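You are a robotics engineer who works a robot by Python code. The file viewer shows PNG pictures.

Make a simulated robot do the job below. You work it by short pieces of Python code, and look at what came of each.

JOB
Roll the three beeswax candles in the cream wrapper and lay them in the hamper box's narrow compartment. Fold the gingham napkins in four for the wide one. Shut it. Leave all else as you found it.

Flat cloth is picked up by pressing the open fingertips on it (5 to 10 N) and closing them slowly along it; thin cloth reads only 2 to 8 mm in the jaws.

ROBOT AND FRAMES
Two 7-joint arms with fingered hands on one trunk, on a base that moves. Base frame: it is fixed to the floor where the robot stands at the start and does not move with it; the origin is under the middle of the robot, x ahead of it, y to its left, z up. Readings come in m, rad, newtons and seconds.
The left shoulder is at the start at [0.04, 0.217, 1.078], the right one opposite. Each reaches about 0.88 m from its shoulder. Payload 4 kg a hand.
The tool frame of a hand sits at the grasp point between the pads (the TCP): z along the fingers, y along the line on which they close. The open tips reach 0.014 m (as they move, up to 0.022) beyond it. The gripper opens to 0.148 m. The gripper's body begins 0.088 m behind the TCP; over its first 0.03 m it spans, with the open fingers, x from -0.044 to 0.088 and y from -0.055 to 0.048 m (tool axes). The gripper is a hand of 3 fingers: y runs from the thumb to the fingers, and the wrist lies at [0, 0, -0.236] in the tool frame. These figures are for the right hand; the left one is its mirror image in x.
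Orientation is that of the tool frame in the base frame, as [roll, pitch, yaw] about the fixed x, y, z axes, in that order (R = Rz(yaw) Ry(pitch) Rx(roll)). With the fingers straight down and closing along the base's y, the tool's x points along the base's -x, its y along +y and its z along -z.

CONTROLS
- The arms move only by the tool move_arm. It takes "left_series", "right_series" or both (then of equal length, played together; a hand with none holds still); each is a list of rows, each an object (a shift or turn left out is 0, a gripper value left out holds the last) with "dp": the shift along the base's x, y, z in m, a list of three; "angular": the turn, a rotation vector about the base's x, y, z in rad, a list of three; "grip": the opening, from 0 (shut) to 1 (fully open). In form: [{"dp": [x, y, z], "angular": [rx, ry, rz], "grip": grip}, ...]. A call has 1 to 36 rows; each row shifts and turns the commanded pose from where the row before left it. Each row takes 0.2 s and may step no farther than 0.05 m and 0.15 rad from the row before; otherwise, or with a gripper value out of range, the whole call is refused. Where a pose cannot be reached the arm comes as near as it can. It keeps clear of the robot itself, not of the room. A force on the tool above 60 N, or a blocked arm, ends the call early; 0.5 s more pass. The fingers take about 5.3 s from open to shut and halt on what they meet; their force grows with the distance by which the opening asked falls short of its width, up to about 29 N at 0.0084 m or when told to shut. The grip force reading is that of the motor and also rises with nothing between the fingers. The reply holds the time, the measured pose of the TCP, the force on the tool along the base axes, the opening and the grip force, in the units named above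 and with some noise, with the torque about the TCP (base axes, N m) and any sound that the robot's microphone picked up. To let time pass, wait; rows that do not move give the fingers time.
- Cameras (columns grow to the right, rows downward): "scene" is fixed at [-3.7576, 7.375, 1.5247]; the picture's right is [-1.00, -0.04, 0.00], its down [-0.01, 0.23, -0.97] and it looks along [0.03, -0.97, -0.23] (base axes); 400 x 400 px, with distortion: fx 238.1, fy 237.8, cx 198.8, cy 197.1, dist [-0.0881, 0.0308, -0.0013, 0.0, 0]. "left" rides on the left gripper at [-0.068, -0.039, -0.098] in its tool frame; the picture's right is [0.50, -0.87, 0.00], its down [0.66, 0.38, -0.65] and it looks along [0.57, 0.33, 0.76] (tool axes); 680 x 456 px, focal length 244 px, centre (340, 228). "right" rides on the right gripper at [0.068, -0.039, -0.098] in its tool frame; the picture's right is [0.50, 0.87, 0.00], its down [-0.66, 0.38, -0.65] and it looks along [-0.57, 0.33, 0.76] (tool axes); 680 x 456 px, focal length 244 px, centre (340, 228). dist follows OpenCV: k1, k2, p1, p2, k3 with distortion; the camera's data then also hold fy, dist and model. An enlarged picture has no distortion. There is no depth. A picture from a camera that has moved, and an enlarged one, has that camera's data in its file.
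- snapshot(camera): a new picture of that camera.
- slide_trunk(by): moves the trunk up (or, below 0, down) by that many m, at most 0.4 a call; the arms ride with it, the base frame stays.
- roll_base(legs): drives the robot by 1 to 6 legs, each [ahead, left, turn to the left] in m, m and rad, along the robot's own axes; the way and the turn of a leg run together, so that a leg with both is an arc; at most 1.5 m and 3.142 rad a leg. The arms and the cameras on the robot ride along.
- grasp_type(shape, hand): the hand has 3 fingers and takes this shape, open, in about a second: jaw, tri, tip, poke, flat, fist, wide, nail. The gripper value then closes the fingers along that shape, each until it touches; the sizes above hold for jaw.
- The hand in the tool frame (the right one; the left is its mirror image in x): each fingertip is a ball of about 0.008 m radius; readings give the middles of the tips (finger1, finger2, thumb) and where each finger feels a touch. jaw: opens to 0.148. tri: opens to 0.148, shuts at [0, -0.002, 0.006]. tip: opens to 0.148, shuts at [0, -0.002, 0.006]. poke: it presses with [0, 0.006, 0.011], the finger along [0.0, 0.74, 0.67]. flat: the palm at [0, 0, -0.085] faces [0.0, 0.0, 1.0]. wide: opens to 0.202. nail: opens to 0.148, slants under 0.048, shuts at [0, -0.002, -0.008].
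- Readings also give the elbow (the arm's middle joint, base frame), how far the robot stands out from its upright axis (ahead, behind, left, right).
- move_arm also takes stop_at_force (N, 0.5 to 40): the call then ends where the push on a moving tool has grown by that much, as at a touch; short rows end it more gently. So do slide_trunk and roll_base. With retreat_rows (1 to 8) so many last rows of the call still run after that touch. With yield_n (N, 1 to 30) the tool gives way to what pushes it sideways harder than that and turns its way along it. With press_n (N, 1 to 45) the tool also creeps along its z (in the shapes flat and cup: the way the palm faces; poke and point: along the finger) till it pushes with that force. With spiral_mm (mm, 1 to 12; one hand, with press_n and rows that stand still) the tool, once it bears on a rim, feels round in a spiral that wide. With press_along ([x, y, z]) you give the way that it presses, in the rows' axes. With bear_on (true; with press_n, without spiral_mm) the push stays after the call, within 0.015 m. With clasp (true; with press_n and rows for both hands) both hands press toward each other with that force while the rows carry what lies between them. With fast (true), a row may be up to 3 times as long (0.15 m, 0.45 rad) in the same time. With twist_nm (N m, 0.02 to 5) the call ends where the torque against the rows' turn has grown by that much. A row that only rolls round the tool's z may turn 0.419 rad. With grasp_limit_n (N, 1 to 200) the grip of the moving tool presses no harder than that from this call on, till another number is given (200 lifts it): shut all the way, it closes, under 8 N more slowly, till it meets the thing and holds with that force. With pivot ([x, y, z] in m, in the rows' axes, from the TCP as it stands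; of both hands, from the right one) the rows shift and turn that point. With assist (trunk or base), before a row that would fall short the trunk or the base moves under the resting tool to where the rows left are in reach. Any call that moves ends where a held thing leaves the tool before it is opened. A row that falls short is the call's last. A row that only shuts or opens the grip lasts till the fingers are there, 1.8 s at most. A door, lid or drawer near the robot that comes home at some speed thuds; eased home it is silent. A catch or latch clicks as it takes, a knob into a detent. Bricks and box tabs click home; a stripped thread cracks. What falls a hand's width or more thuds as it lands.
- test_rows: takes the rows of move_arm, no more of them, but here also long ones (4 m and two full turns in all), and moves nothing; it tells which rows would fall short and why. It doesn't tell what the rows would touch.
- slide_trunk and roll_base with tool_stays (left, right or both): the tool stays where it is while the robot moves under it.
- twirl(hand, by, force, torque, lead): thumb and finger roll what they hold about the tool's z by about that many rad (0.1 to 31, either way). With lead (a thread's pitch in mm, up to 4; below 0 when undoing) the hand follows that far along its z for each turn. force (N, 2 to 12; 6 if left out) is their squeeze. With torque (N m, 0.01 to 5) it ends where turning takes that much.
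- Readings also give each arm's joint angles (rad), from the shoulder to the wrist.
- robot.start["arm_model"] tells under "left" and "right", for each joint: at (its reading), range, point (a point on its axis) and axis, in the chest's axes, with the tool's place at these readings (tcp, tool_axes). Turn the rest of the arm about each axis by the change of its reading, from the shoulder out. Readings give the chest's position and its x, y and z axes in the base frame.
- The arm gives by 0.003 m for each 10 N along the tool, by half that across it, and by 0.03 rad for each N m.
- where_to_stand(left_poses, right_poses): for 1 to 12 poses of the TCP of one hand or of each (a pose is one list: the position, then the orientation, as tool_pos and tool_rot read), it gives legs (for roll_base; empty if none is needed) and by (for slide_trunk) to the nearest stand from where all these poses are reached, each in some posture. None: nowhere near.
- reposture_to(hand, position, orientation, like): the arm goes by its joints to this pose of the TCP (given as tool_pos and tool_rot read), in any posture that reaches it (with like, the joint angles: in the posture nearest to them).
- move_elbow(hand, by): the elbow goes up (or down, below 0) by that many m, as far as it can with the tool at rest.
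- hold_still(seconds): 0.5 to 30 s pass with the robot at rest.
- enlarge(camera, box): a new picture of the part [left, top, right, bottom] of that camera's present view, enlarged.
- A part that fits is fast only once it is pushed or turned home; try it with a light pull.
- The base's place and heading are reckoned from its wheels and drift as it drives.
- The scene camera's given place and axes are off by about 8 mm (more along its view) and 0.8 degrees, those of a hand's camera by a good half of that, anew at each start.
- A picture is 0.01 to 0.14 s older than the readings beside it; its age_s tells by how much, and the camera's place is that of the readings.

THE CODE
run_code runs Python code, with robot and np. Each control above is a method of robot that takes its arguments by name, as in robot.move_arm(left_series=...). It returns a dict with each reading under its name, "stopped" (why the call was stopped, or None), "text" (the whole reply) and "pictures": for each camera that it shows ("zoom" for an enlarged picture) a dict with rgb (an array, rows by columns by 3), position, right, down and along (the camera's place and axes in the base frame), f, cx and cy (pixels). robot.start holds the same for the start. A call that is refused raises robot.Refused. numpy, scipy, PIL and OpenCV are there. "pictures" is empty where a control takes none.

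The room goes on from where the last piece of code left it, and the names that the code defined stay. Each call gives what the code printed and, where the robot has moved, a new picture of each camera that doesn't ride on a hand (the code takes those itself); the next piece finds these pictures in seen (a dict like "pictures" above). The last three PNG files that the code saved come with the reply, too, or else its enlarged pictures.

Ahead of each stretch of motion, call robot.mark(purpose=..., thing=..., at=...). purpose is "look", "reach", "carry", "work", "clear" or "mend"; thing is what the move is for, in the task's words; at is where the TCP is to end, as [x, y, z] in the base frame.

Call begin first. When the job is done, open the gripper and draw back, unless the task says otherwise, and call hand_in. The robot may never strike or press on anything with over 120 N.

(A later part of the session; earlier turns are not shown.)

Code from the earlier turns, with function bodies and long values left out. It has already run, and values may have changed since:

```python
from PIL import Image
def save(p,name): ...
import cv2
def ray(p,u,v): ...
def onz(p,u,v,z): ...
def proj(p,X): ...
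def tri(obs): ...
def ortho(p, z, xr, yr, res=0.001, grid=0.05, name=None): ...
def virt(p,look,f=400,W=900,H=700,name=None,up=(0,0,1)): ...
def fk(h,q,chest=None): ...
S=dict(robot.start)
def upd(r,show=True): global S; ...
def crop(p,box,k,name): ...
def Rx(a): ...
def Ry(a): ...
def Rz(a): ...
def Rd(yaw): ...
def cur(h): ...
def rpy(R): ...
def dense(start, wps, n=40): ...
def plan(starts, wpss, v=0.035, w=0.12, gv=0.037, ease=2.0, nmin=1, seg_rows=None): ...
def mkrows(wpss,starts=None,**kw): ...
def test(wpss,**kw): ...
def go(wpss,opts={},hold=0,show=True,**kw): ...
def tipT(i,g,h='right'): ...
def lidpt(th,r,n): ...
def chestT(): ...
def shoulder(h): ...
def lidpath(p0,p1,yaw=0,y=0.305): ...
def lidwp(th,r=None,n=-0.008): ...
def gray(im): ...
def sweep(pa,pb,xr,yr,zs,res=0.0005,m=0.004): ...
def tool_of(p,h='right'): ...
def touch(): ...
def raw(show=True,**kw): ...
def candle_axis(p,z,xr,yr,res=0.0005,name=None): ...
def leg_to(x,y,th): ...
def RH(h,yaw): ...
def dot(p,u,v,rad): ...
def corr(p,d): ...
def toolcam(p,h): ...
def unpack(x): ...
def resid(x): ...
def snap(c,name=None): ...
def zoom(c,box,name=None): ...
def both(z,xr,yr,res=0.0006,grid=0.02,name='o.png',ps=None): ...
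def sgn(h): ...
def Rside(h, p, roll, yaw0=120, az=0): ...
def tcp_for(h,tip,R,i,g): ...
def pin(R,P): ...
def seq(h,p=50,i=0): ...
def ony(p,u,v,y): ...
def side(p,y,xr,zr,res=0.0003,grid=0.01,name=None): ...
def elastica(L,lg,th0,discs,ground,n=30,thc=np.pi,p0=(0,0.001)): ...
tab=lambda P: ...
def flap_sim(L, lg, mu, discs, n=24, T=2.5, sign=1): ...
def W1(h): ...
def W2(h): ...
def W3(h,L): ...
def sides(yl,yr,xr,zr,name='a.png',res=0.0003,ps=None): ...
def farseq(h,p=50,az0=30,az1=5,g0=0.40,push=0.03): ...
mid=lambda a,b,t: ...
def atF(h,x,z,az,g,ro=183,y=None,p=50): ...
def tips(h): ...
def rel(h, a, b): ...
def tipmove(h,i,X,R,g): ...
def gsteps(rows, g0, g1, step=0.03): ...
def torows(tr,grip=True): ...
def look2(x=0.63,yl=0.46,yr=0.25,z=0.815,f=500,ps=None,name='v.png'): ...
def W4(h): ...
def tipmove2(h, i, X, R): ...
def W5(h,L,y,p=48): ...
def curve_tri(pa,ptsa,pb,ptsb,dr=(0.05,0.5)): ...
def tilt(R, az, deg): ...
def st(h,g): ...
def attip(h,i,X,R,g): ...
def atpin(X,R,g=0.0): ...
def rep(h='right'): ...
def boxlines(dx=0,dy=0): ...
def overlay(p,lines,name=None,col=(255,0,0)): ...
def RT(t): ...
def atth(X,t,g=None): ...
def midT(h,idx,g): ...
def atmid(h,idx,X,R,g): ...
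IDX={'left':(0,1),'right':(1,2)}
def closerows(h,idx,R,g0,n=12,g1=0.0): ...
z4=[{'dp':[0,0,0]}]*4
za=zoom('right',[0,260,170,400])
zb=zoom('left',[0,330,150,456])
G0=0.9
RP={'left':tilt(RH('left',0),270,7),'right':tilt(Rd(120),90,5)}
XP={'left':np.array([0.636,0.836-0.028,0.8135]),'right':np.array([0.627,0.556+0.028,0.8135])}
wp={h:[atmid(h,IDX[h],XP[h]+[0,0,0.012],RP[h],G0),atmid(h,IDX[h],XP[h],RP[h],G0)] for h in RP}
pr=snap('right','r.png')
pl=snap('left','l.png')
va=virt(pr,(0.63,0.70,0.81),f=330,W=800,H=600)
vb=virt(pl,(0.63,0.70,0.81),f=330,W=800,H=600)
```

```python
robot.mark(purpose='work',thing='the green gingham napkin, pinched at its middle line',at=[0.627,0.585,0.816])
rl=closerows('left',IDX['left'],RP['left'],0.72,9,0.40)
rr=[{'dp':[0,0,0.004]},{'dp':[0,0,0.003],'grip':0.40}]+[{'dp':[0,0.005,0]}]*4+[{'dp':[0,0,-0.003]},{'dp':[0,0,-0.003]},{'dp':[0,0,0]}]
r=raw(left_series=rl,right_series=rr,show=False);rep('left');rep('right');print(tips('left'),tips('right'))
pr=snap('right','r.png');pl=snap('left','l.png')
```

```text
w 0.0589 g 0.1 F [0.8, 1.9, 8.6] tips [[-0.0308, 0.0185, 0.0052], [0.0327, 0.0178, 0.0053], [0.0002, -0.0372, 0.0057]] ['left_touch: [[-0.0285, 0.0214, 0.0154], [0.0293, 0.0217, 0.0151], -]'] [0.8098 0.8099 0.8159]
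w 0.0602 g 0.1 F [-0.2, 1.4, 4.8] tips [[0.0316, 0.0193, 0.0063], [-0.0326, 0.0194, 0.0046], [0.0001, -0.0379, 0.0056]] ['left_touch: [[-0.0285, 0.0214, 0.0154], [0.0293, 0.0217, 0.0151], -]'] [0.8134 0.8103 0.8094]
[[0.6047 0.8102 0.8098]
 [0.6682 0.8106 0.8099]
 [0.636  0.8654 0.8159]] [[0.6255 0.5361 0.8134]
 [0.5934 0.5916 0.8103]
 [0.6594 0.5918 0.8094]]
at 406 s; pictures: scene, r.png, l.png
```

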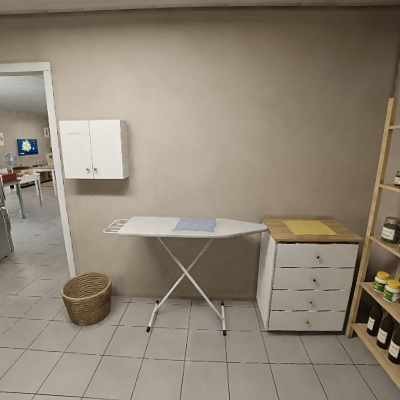

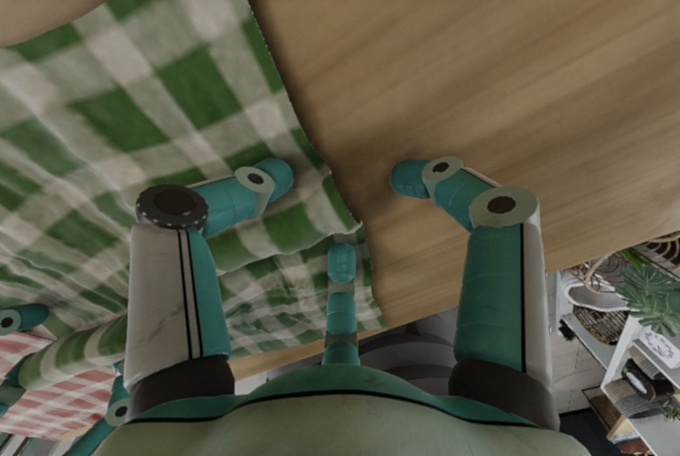

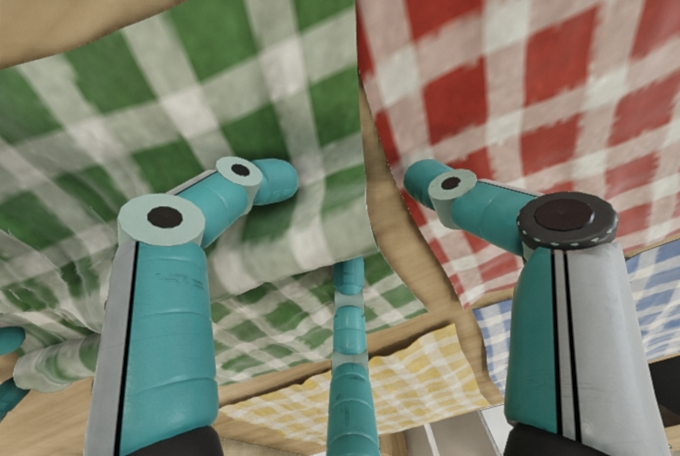

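```python
r=raw(left_series=closerows('left',IDX['left'],RP['left'],0.40,11)+z4[:2],right_series=closerows('right',IDX['right'],RP['right'],0.40,11)+z4[:2],press_n=6,grasp_limit_n=20,show=False);rep('left');rep('right')
pl0=snap('left','l0.png')
up=[{'dp':[0,0,d]} for d in (0.005,0.009,0.012,0.009,0.005)]
r=raw(left_series=up,right_series=up)
pr=snap('right','r.png');pl=snap('left','l.png')
```

```text
w 0.0182 g 19.5 F [0.4, 2.5, 6.5] tips [[-0.0094, 0.0017, 0.0005], [0.0071, 0.0028, 0.0018], [-0.0004, -0.011, 0.0031]] ['left_touch: [[-0.004, 0.0033, 0.0099], -, -]'] [0.8102 0.8088 0.8091]
w 0.0161 g 19.8 F [0.1, -0.6, 6.7] tips [[0.0083, 0.0045, 0.0018], [-0.007, 0.0046, 0.0025], [0.0009, -0.0085, 0.0016]] ['left_touch: [[-0.004, 0.0033, 0.0099], -, -]'] [0.8107 0.8088 0.8098]
t=410.0 stopped: None
  left [0.6353 0.8135 0.8484] [-3.023  0.002 -0.004] F [0.4 0.2 0.1] w 0.0171 g 19.7
  right [0.6262 0.5865 0.8493] [ 3.1   -0.077 -1.047] F [ 1.   0.8 -0.3] w 0.0161 g 19.9
at 410 s; pictures: scene, l0.png, r.png, l.png
```

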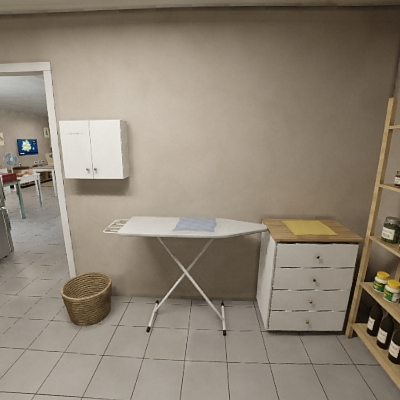

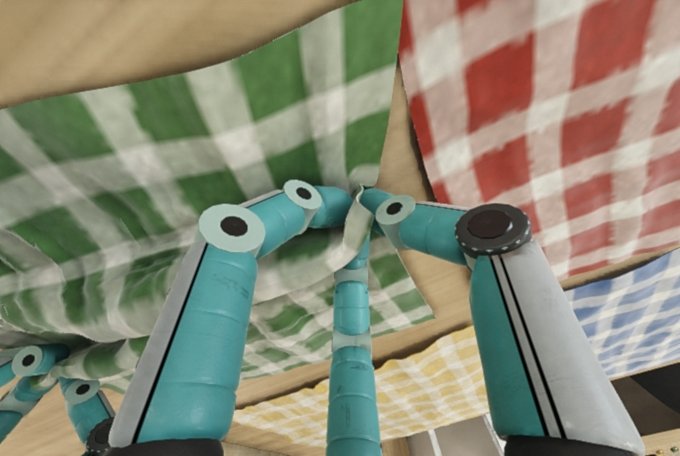

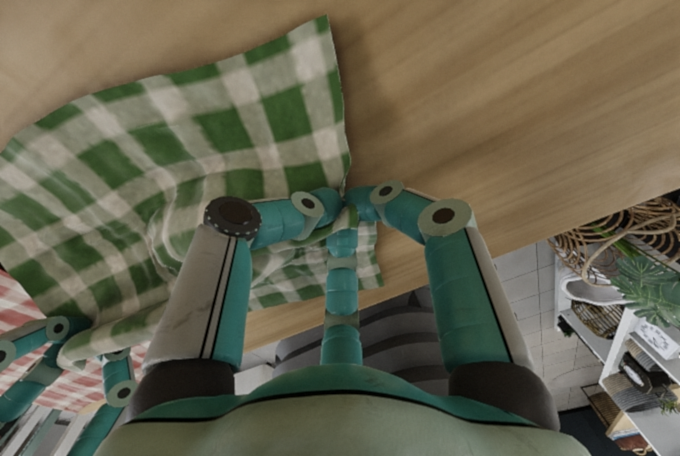

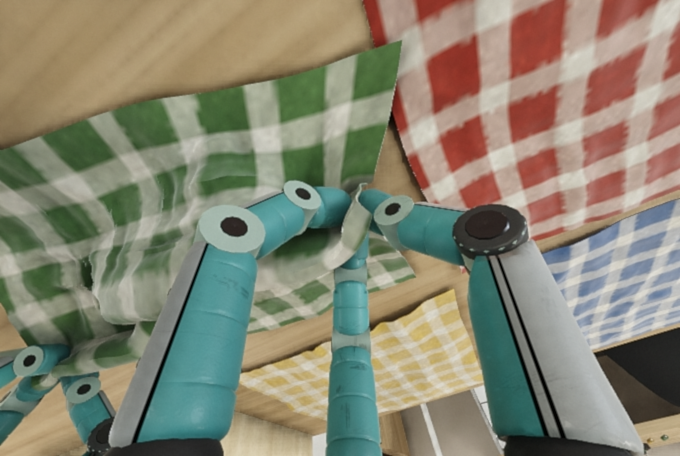

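```python
stB={**st('left',0.0),**st('right',0.0)}
wp={'left':[((0.65,0.805,0.89),RP['left'],0.0),((0.685,0.79,0.925),tilt(RH('left',0),180,6),0.0)],
    'right':[((0.645,0.575,0.89),RP['right'],0.0),((0.685,0.558,0.925),tilt(Rd(120),180,6),0.0)]}
robot.mark(purpose='work',thing='the green gingham napkin, first fold',at=[0.685,0.558,0.925])
r=go(wp,v=0.02,starts=stB)
pr=snap('right','r.png');pl=snap('left','l.png')
```

```text
rows 8
t=412.0 stopped: None
  left [0.6856 0.7898 0.925 ] [-3.138 -0.108  0.004] F [-0.7 -1.1  0. ] w 0.0137 g 20.3
  right [0.6853 0.5582 0.9247] [-3.054 -0.052 -1.049] F [ 0.2  1.  -0.1] w 0.0161 g 20.2
   err left [ 0.0006 -0.0002  0.    ] 0.37 q [ 1.79  0.34 -1.63  1.72 -2.06  1.85  2.26]
   err right [ 0.0003  0.0002 -0.0003] 0.18 q [ 1.91  0.72 -1.77  1.96 -1.99  1.78  0.24]
    ["left joints allow a turn about the tool's z of: [5.236, -1.222]", "right joints allow a turn about the tool's z of: [3.316, -3.316]"]
at 412 s; pictures: scene, r.png, l.png
```

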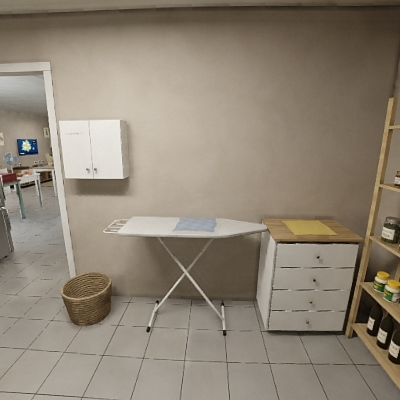

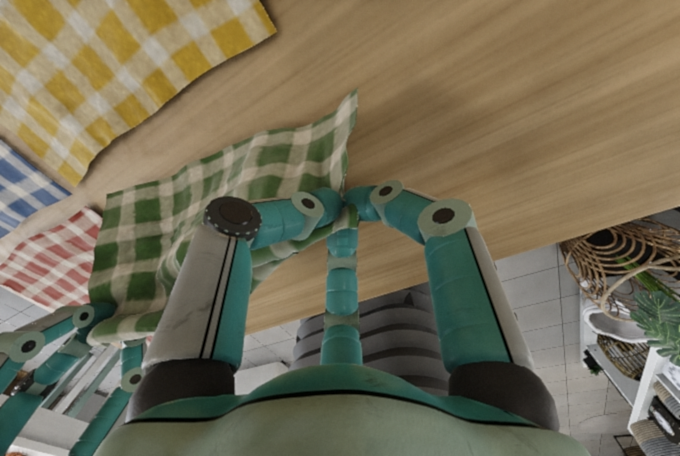

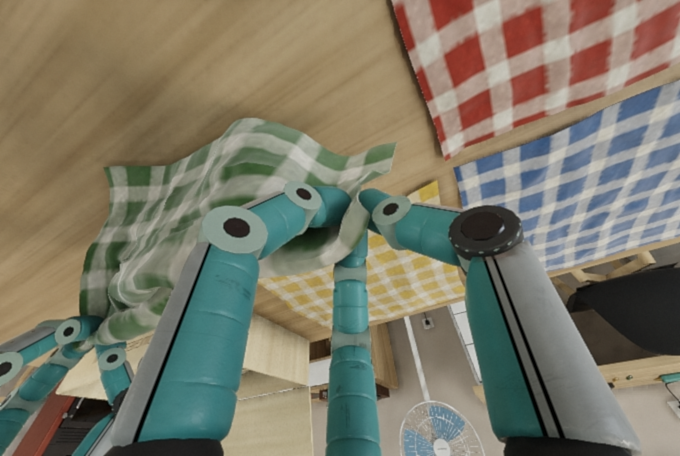

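```python
za=zoom('right',[60,70,400,380]);zb=zoom('left',[50,100,420,380])
va=virt(za,(0.685,0.67,0.875),f=520,W=800,H=650);vb=virt(zb,(0.685,0.68,0.875),f=520,W=800,H=650)
Image.fromarray(np.hstack([va['rgb'],vb['rgb']])).save('v.png')
def front(p,x,yr,zr_,res=0.0005,grid=0.02):
    ys=np.arange(yr[1],yr[0],-res);zs=np.arange(zr_[1],zr_[0],-res)
    Z,Y=np.meshgrid(zs,ys,indexing='ij')
    uv,d=proj(p,np.stack([np.full_like(Y,x),Y,Z],-1));uv[d<=0.01]=-10
    im=np.ascontiguousarray(cv2.remap(np.asarray(p['rgb']).astype(np.uint8),uv[...,0].astype(np.float32),uv[...,1].astype(np.float32),cv2.INTER_CUBIC));ov=im.copy()
    for y in np.arange(np.ceil(yr[0]/grid)*grid,yr[1],grid):
        c_=int(round((yr[1]-y)/res));cv2.line(ov,(c_,0),(c_,im.shape[0]),(0,0,255),1)
        for q in(im,ov):cv2.putText(q,'%.2f'%y,(c_+2,12),0,0.4,(255,0,0),1)
    for z in np.arange(np.ceil(zr_[0]/grid)*grid,zr_[1],grid):
        rr=int(round((zr_[1]-z)/res));cv2.line(ov,(0,rr),(im.shape[1],rr),(0,0,255),1)
        for q in(im,ov):cv2.putText(q,'%.2f'%z,(2,rr-2),0,0.4,(255,0,0),1)
    return cv2.addWeighted(im,0.8,ov,0.2,0)
Image.fromarray(np.hstack([front(za,0.69,(0.51,0.85),(0.78,0.98)),front(zb,0.68,(0.51,0.85),(0.78,0.98))])).save('a.png')
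```

```text
at 412 s; pictures: v.png, a.png
```

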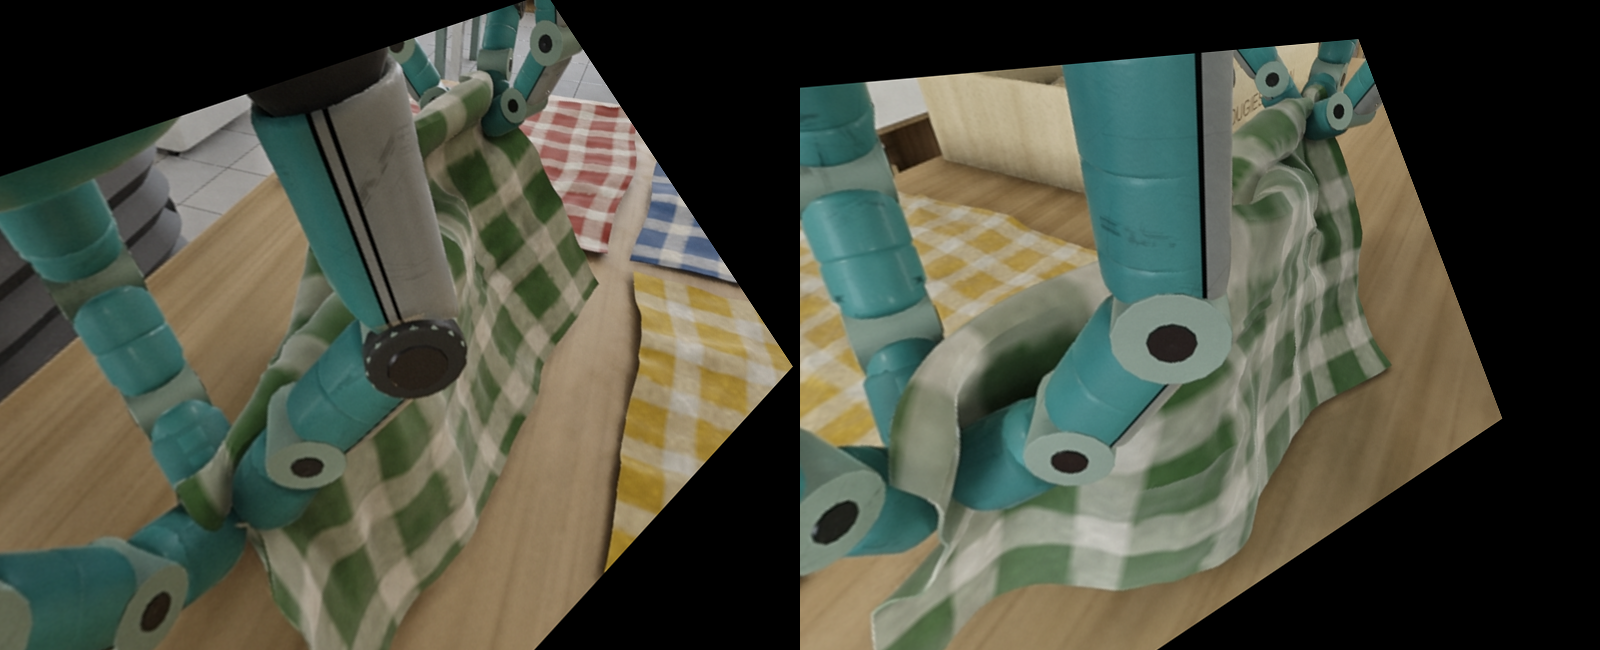

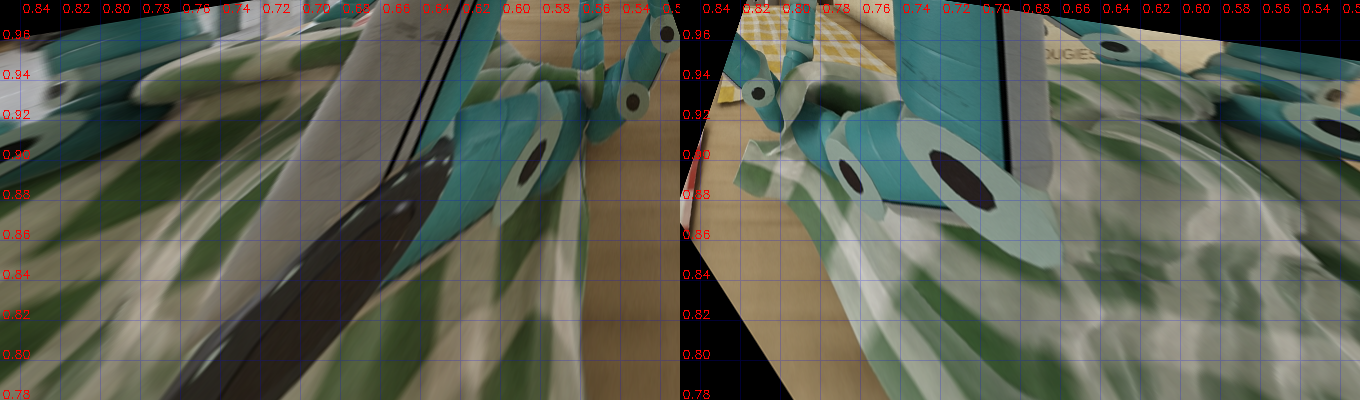

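```python
stB={**st('left',0.0),**st('right',0.0)}
def RW(h,t): return tilt(RH('left',0) if h=='left' else Rd(120),180,t)
Y={'left':0.79,'right':0.556}
wp={h:[((0.655,Y[h],0.885),RW(h,18),0.0),((0.615,Y[h],0.848),RW(h,32),0.0),((0.575,Y[h],0.834),RW(h,40),0.0)] for h in Y}
test(wp,starts=stB)
r=go(wp,v=0.016,starts=stB,show=False)
pl0=snap('left','l0.png')
robot.mark(purpose='clear',thing='the green gingham napkin',at=[0.54,0.55,0.92])
stB={**st('left',0.0),**st('right',0.0)}
wp={h:[((0.573,Y[h],0.836),RW(h,40),0.24),((0.545,Y[h]-sgn(h)*0.0,0.852),RW(h,40),0.34),((0.53,Y[h],0.91),RW(h,28),0.45)] for h in Y}
r=go(wp,v=0.016,gv=0.04,starts=stB)
pr=snap('right','r.png');pl=snap('left','l.png')
both(0.806,(0.47,0.80),(0.50,0.88),res=0.0006,ps={'left':pl,'right':pr});
```

```text
rows 8 left hand would fall short: row 7, 8 (row 7: joint 5, 7 at its end (1 is at the shoulder); short by 0.024 m and 0.07 rad; the last pose is in reach with the trunk moved by 0.05 m; with assist the robot looks for a place from which the rows are in reach)
right hand would fall short: row 6, 7, 8 (row 6: joint 4 at its end (1 is at the shoulder); short by 0.024 m and 0.105 rad; the last pose is in reach with the trunk moved by 0.15 m; with assist the robot looks for a place from which the rows are in reach)
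left fingertips at the last pose, as now bent (base frame): [[0.57, 0.788, 0.826], [0.581, 0.788, 0.837], [0.577, 0.801, 0.831]]
right fingertips at the last pose, as now bent (base frame): [[0.576, 0.547, 0.832], [0.57, 0.56, 0.827], [0.581, 0.56, 0.837]]
rows 15
t=415.6 stopped: None
  left [0.6114 0.7901 0.8439] [ 3.142 -0.572 -0.002] F [-2.1  0.   0.5] w 0.0135 g 19.5
  right [0.6274 0.5568 0.8533] [-2.705 -0.243 -1.101] F [1.1 1.2 0.2] w 0.0161 g 19.4
   err left [ 0.0814  0.0001 -0.0661] 4.77 q [ 1.68  0.35 -1.85  2.4  -2.83  1.9   2.97]
   err right [ 0.0974  0.0008 -0.0567] 0.45 q [ 1.78  0.74 -1.92  2.52 -2.7   1.8   0.85]
    ['right hand out of reach, approached as far as the arm can: row 2 (row 2: joint 4 at its end (1 is at the shoulder); short by 0.009 m and 0.035 rad)', "left joints allow a turn about the tool's z of: [6.283, 0.0]", "right joints allow a turn about the tool's z of: [2.443, -4.363]"]
at 416 s; pictures: scene, r.png, l.png, o.png
```

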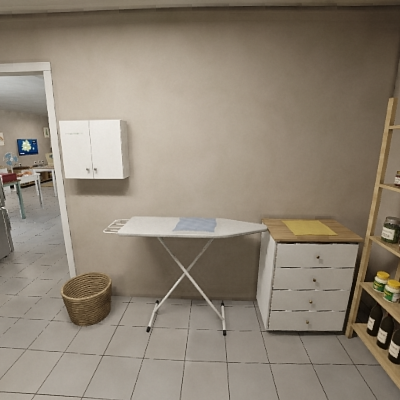

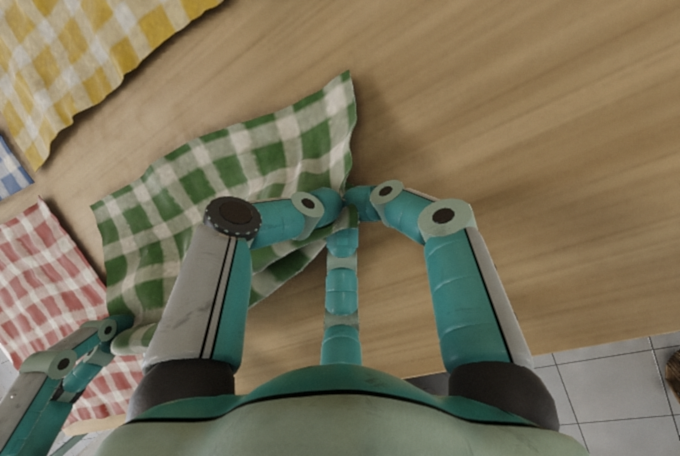

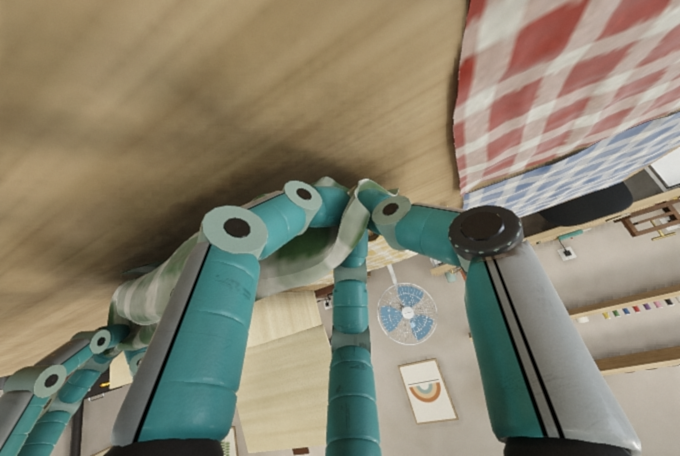

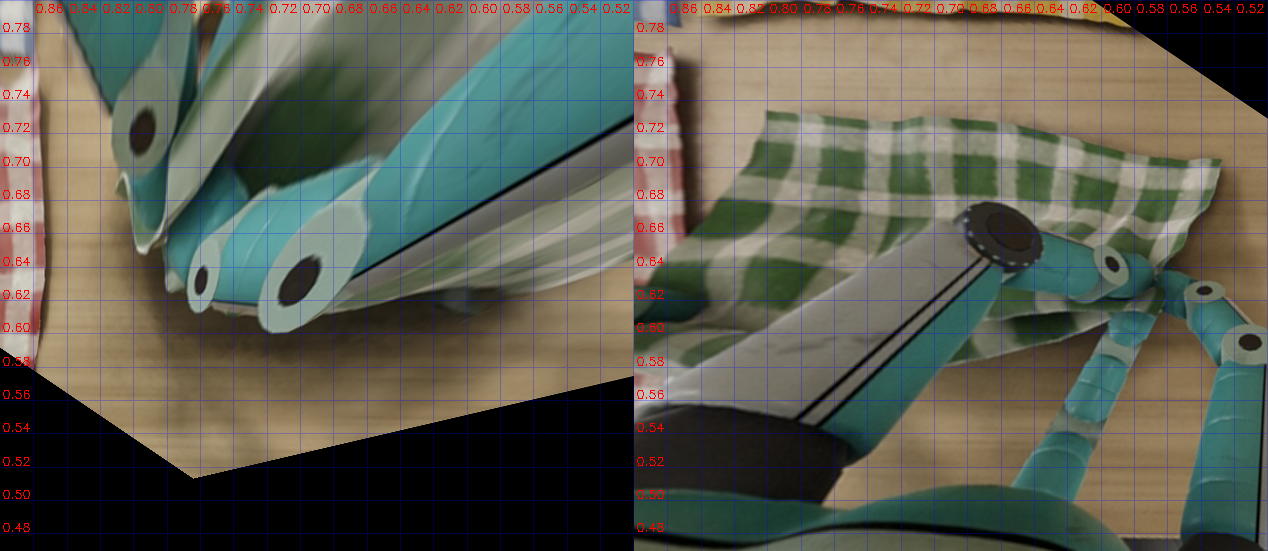

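```python
def ok(wp,**kw):
    t=test(wp,**kw); return 'every row is in reach' in t['text']
stB={**st('left',0.0),**st('right',0.0)}
wp={h:[((0.605,Y[h],0.831),RW(h,22),0.0),((0.603,Y[h],0.833),RW(h,22),0.24),((0.570,Y[h],0.852),RW(h,13),0.36),((0.555,Y[h],0.92),RW(h,4),0.5)] for h in Y}
if ok(wp,starts=stB,v=0.014,gv=0.04):
    r=go(wp,v=0.014,gv=0.04,starts=stB)
    pr=snap('right','r.png');pl=snap('left','l.png')
    both(0.806,(0.47,0.80),(0.50,0.88),res=0.0006,ps={'left':pl,'right':pr});
```

```text
rows 19 every row is in reach
left fingertips at the last pose, as now bent (base frame): [[0.547, 0.788, 0.916], [0.562, 0.788, 0.918], [0.555, 0.801, 0.916]]
right fingertips at the last pose, as now bent (base frame): [[0.555, 0.547, 0.918], [0.548, 0.56, 0.918], [0.562, 0.56, 0.919]]
rows 19
t=420.8 stopped: None
  left [0.5544 0.7901 0.9199] [-3.136 -0.066  0.002] F [-0.4 -0.4  0.2] w 0.0732 g 0.0
  right [0.5555 0.5559 0.9202] [-3.079 -0.031 -1.047] F [0.5 0.8 0.3] w 0.0733 g 0.0
   err left [-0.0006  0.0001 -0.0001] 0.41 q [ 1.76  0.4  -1.52  2.19 -2.05  1.92  2.64]
   err right [ 0.0005 -0.0001  0.0002] 0.26 q [ 1.9   0.8  -1.67  2.41 -1.96  1.81  0.61]
    ["left joints allow a turn about the tool's z of: [5.76, -0.873]", "right joints allow a turn about the tool's z of: [2.967, -3.665]"]
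at 421 s; pictures: scene, r.png, l.png, o.png
```

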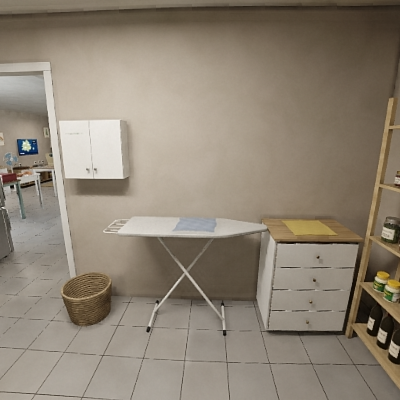

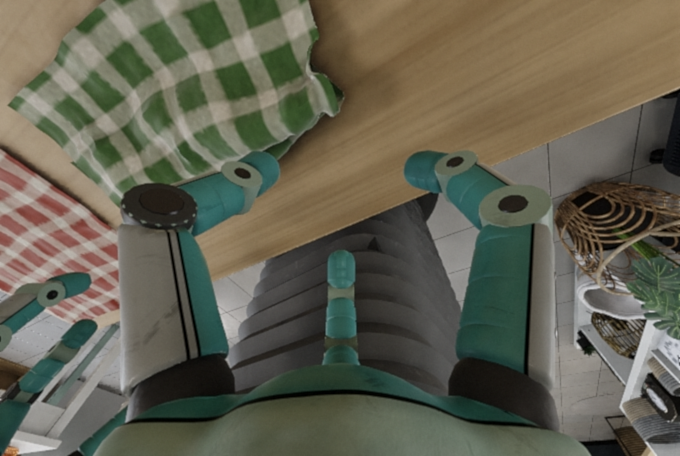

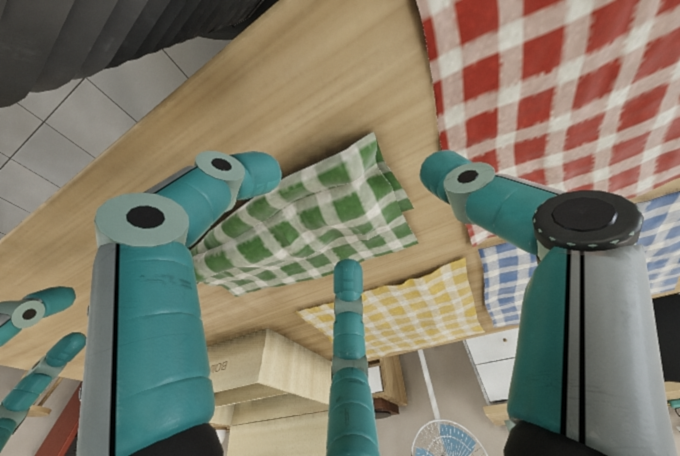

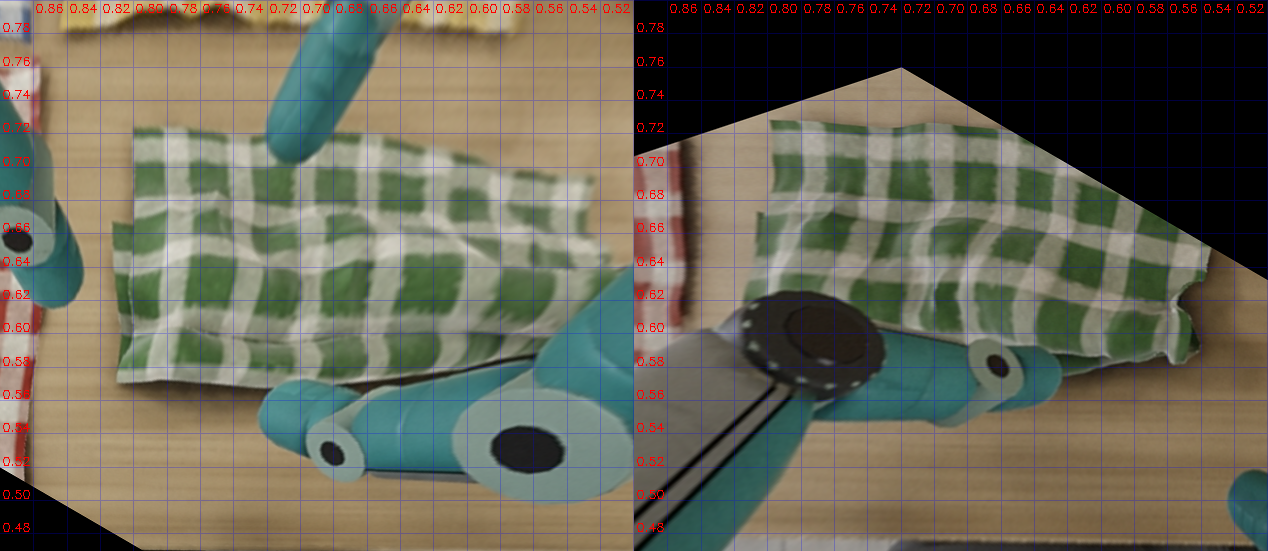

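```python
zr=zoom('right',[0,0,360,240],'zr.png');zl=zoom('left',[180,110,440,310],'zl.png')
```

```text
at 421 s; pictures: zr.png, zl.png
```

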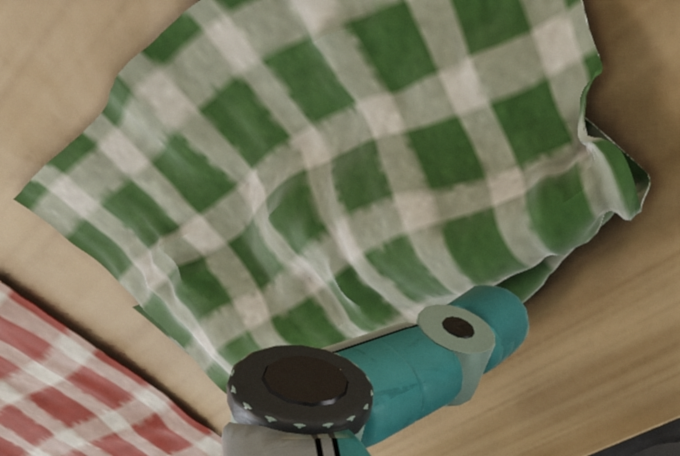

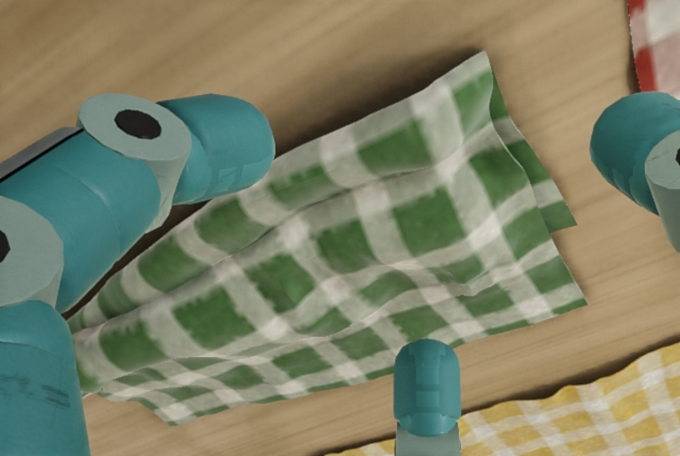

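```python
robot.mark(purpose='mend',thing='the green gingham napkin, unevenly folded',at=[0.637,0.665,0.816])
leg=leg_to(0.12,0.665,0.0);print(leg)
r=robot.roll_base(legs=[leg]);upd(r)
print(S['robot x, y, heading'],shoulder('right'),shoulder('left'))
C0=np.array([0.637,0.665]);C1=np.array([0.506,0.665])
wp={'right':[((0.60,0.60,0.90),Rd(138),0.47),((*C0,0.86),Rd(150),0.46),((*C0,0.822),Rd(150),0.46)],
    'left':[((0.50,0.79,0.93),tilt(RH('left',0),110,10),0.45),((0.505,0.86,0.935),tilt(RH('left',5),110,20),0.38),((0.505,0.89,0.935),tilt(RH('left',10),110,25),0.34)]}
wp2={'right':wp['right']+[((0.60,0.65,0.816),Rd(90)),((0.56,0.65,0.816),Rd(30)),((*C1,0.816),Rd(-24))],'left':wp['left']+[(None,)]*3}
print(ok(wp2))
```

```text
[-0.07399973995594189, -0.03155566177661344, -0.1]
t=422.6 stopped: None
  left [0.4912 0.7174 0.919 ] [-3.138 -0.066 -0.101] F [0.  0.  0.6] w 0.0732 g 0.0
  right [0.4674 0.4845 0.9197] [-3.082 -0.03  -1.152] F [ 0.5  0.8 -0.2] w 0.0733 g 0.1
[0.1189, 0.6645, -0.001] [0.1611 0.4464 1.0843] [0.1615 0.8795 1.0849]
rows 36 every row is in reach
left fingertips at the last pose, as now bent (base frame): [[0.464, 0.873, 0.93], [0.538, 0.863, 0.946], [0.514, 0.929, 0.913]]
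right fingertips at the last pose, as now bent (base frame): [[0.478, 0.701, 0.81], [0.55, 0.669, 0.81], [0.487, 0.624, 0.81]]
True
at 423 s; pictures: scene
```

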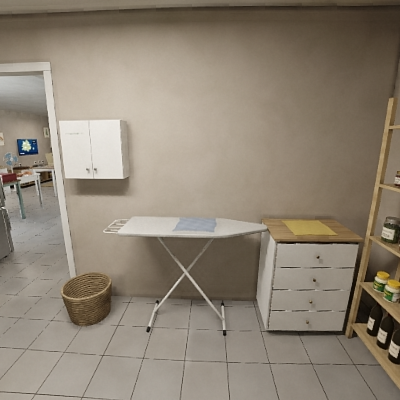

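```python
r=go(wp,v=[0.035,0.03,0.016],show=False)
r=raw(right_series=z4,press_n=7,show=False);rep('right')
pl=snap('left','l0.png')
z=cur('right')[0][2]
wq={'right':[((0.618,0.658,z),Rd(130)),((0.61,0.652,z),Rd(95)),((0.605,0.652,z),Rd(60))]}
r=go(wq,v=0.012,w=0.11,opts=dict(press_n=7))
pr=snap('right','r.png');pl=snap('left','l.png')
both(0.806,(0.42,0.82),(0.48,0.88),res=0.0006,ps={'left':pl,'right':pr});
```

```text
w 0.0678 g 0.0 F [0.6, 0.2, 5.7] tips [[0.0358, 0.0214, 0.0059], [-0.0352, 0.0212, 0.007], [-0.0002, -0.0425, 0.0049]] [] [0.81   0.8089 0.811 ]
rows 17
t=431.6 stopped: None
  left [0.5039 0.8899 0.9353] [ 2.756 -0.215 -0.131] F [-2.4 -1.9  0. ] w 0.0492 g 0.2
  right [0.6047 0.6526 0.8156] [ 3.138  0.003 -2.089] F [0.5 0.5 6.9] w 0.0686 g 0.0
   err right [-0.0003  0.0006 -0.0003] 0.41 q [ 1.56  0.26 -1.66  1.64 -2.14  1.78  1.35]
    ["right joints allow a turn about the tool's z of: [2.094, -4.363]"]
at 432 s; pictures: scene, r.png, l.png, o.png
```

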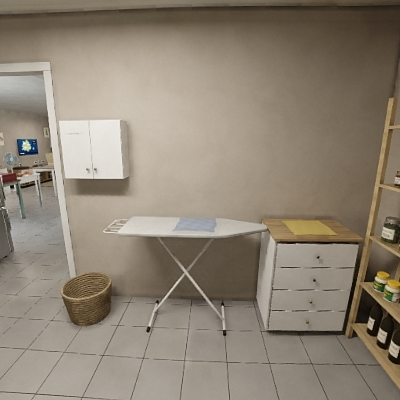

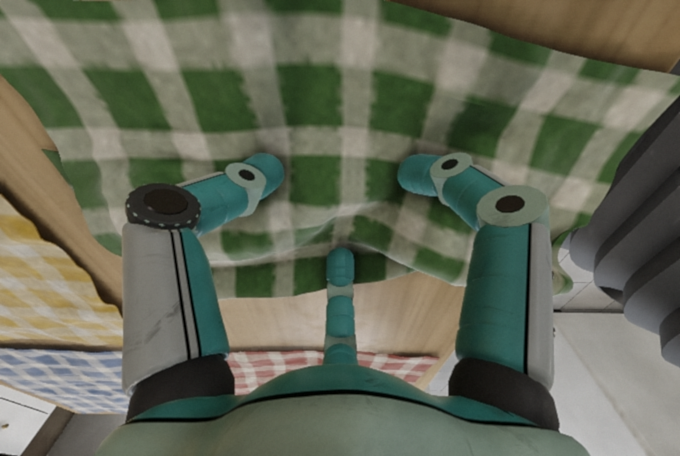

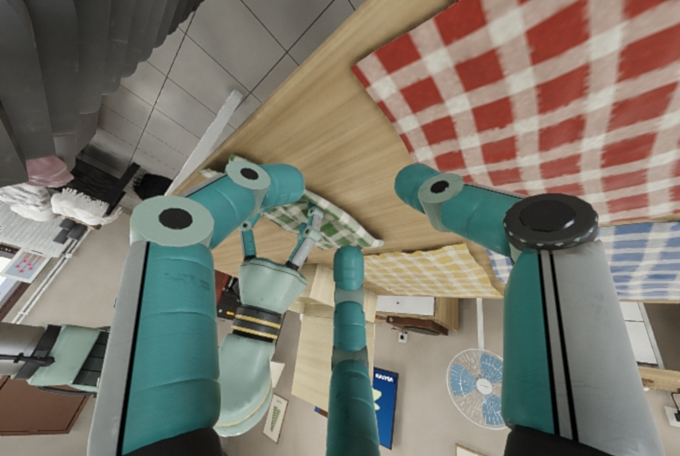

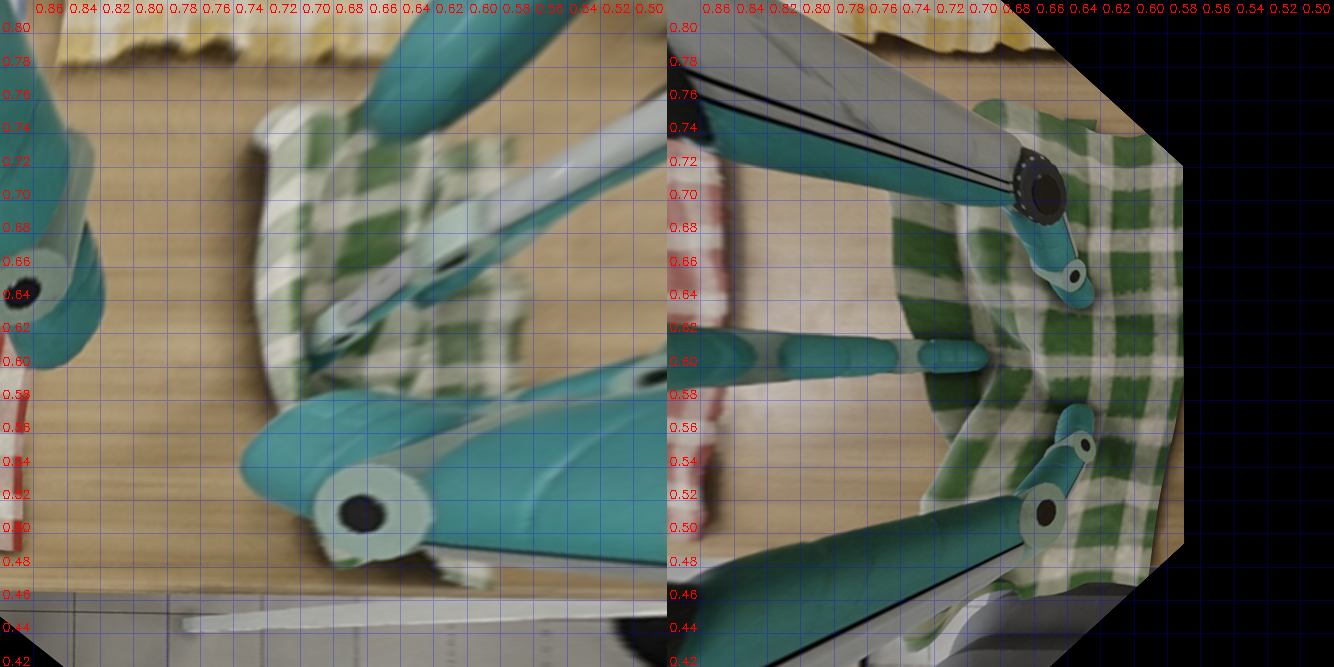

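```python
z=cur('right')[0][2]
wq={'right':[((0.595,0.655,z),Rd(20)),((0.565,0.66,z),Rd(-23)),((0.506,0.665,z),Rd(-24))]}
if ok(wq):
    r=go(wq,v=0.014,w=0.12,opts=dict(press_n=7))
    pr=snap('right','r.png');pl=snap('left','l.png')
    both(0.803,(0.39,0.66),(0.48,0.88),res=0.0006,ps={'left':pl,'right':pr});
```

```text
rows 16 every row is in reach
right fingertips at the last pose, as now bent (base frame): [[0.482, 0.699, 0.807], [0.548, 0.668, 0.806], [0.488, 0.626, 0.807]]
rows 19
t=436.0 stopped: None
  left [0.5041 0.8899 0.9352] [ 2.756 -0.215 -0.131] F [-2.2 -2.  -0.1] w 0.0492 g 0.2
  right [0.5078 0.6649 0.8159] [3.138 0.002 2.717] F [2.6 0.7 6.8] w 0.069 g 0.0
   err right [ 0.0018 -0.0001  0.0003] 0.4 q [ 1.38  0.25 -1.45  1.99 -2.45  2.12  2.98]
    ["right joints allow a turn about the tool's z of: [0.349, -6.283]"]
at 436 s; pictures: scene, r.png, l.png, o.png
```

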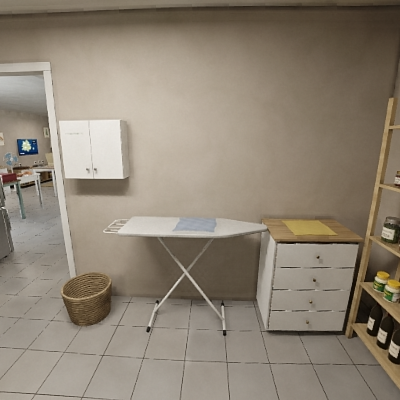

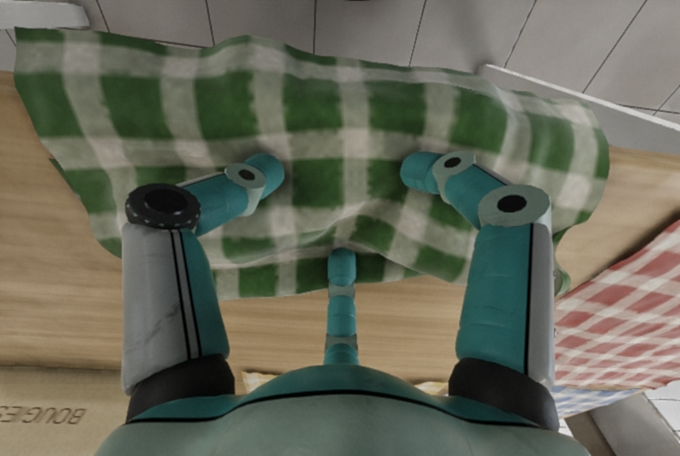

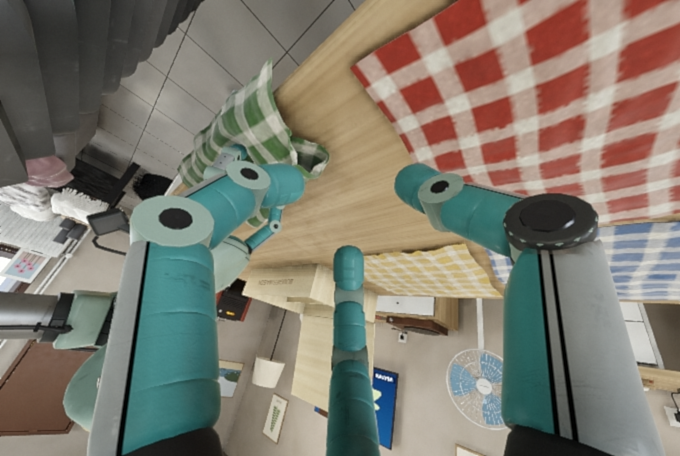

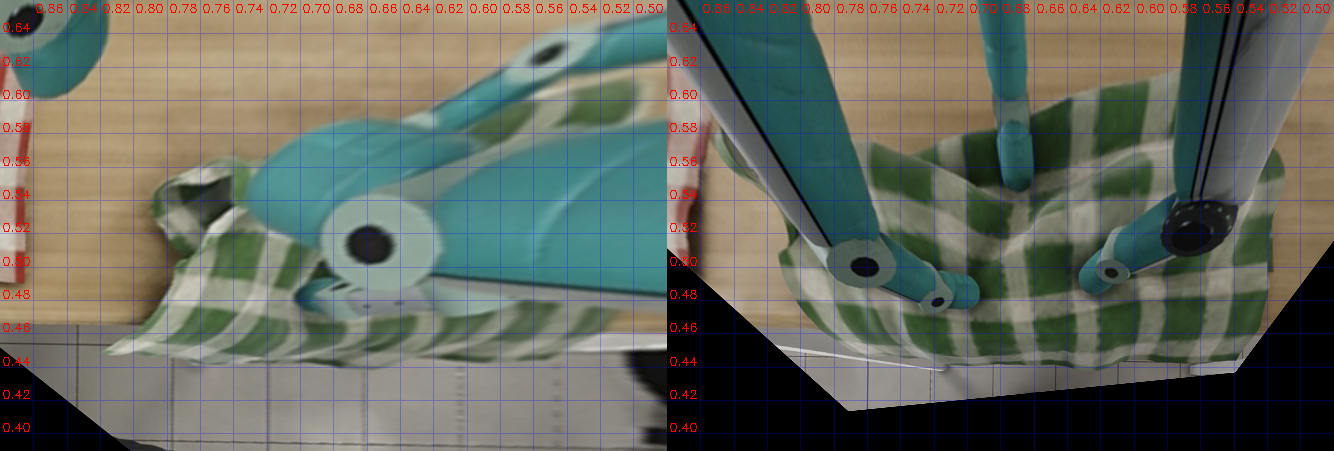

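```python
prA=pr;plA=pl
def SP(h,p=55,roll=0,az=0): return Rside(h,p,roll,yaw0=120,az=az)
for az in (-10,10): print(az,np.round(SP('right',55,0,az)[:,2],2),np.round(SP('left',55,0,az)[:,2],2))
GA=0.5
wp={'right':[((0.505,0.65,0.86),Rd(-15),0.46),((0.47,0.54,0.89),tilt(Rd(50),265,22),0.48),attip('right',0,(0.449,0.485,0.815),SP('right',55,0,-10),GA)],
    'left':[((0.495,0.89,0.925),tilt(RH('left',35),105,28),0.38),((0.47,0.875,0.90),tilt(RH('left',75),100,40),0.44),attip('left',0,(0.449,0.85,0.815),SP('left',55,0,-10),GA)]}
print(ok(wp,w=0.14))
```

```text
-10 [ 0.14  0.81 -0.57] [ 0.14 -0.81 -0.57]
10 [-0.14  0.81 -0.57] [-0.14 -0.81 -0.57]
rows 23 every row is in reach
left fingertips at the last pose, as now bent (base frame): [[0.451, 0.843, 0.825], [0.427, 0.81, 0.866], [0.483, 0.82, 0.865]]
right fingertips at the last pose, as now bent (base frame): [[0.448, 0.485, 0.813], [0.418, 0.528, 0.865], [0.49, 0.515, 0.866]]
True
at 436 s; pictures: scene
```

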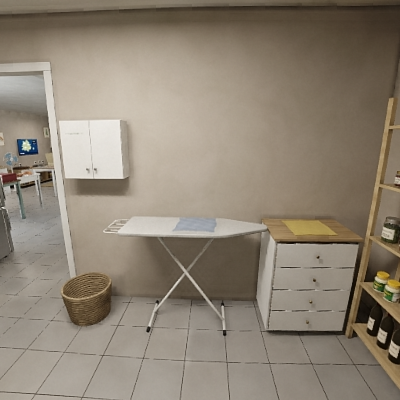

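```python
robot.mark(purpose='reach',thing="the green gingham napkin's two corners",at=list(wp['right'][-1][0]))
r=go(wp,w=0.14)
pr=snap('right','r.png');pl=snap('left','l.png')
va=virt(pr,(0.46,0.56,0.795),f=450,W=800,H=600);vb=virt(pl,(0.46,0.77,0.795),f=450,W=800,H=600)
Image.fromarray(np.hstack([vb['rgb'],va['rgb']])).save('v.png')
```

```text
rows 23
t=442.0 stopped: None
  left [0.4525 0.8294 0.8555] [-2.527 -0.789 -2.173] F [-4.5 -3.5  0.5] w 0.0733 g 0.1
  right [0.451  0.505  0.8516] [-2.518  0.784 -0.965] F [-0.3 -0.5 -0.5] w 0.0735 g 0.2
   err right [-0.0016 -0.0006 -0.0037] 0.69 q [ 0.91  1.37 -1.24  2.4  -1.53  0.69  0.19]
   err left [-0.0001 -0.      0.0002] 0.51 q [ 1.05  1.39 -1.38  2.39 -1.45  0.67  0.14]
    ["left joints allow a turn about the tool's z of: [3.142, -2.793]", "right joints allow a turn about the tool's z of: [2.793, -3.142]"]
at 442 s; pictures: scene, r.png, l.png, v.png
```

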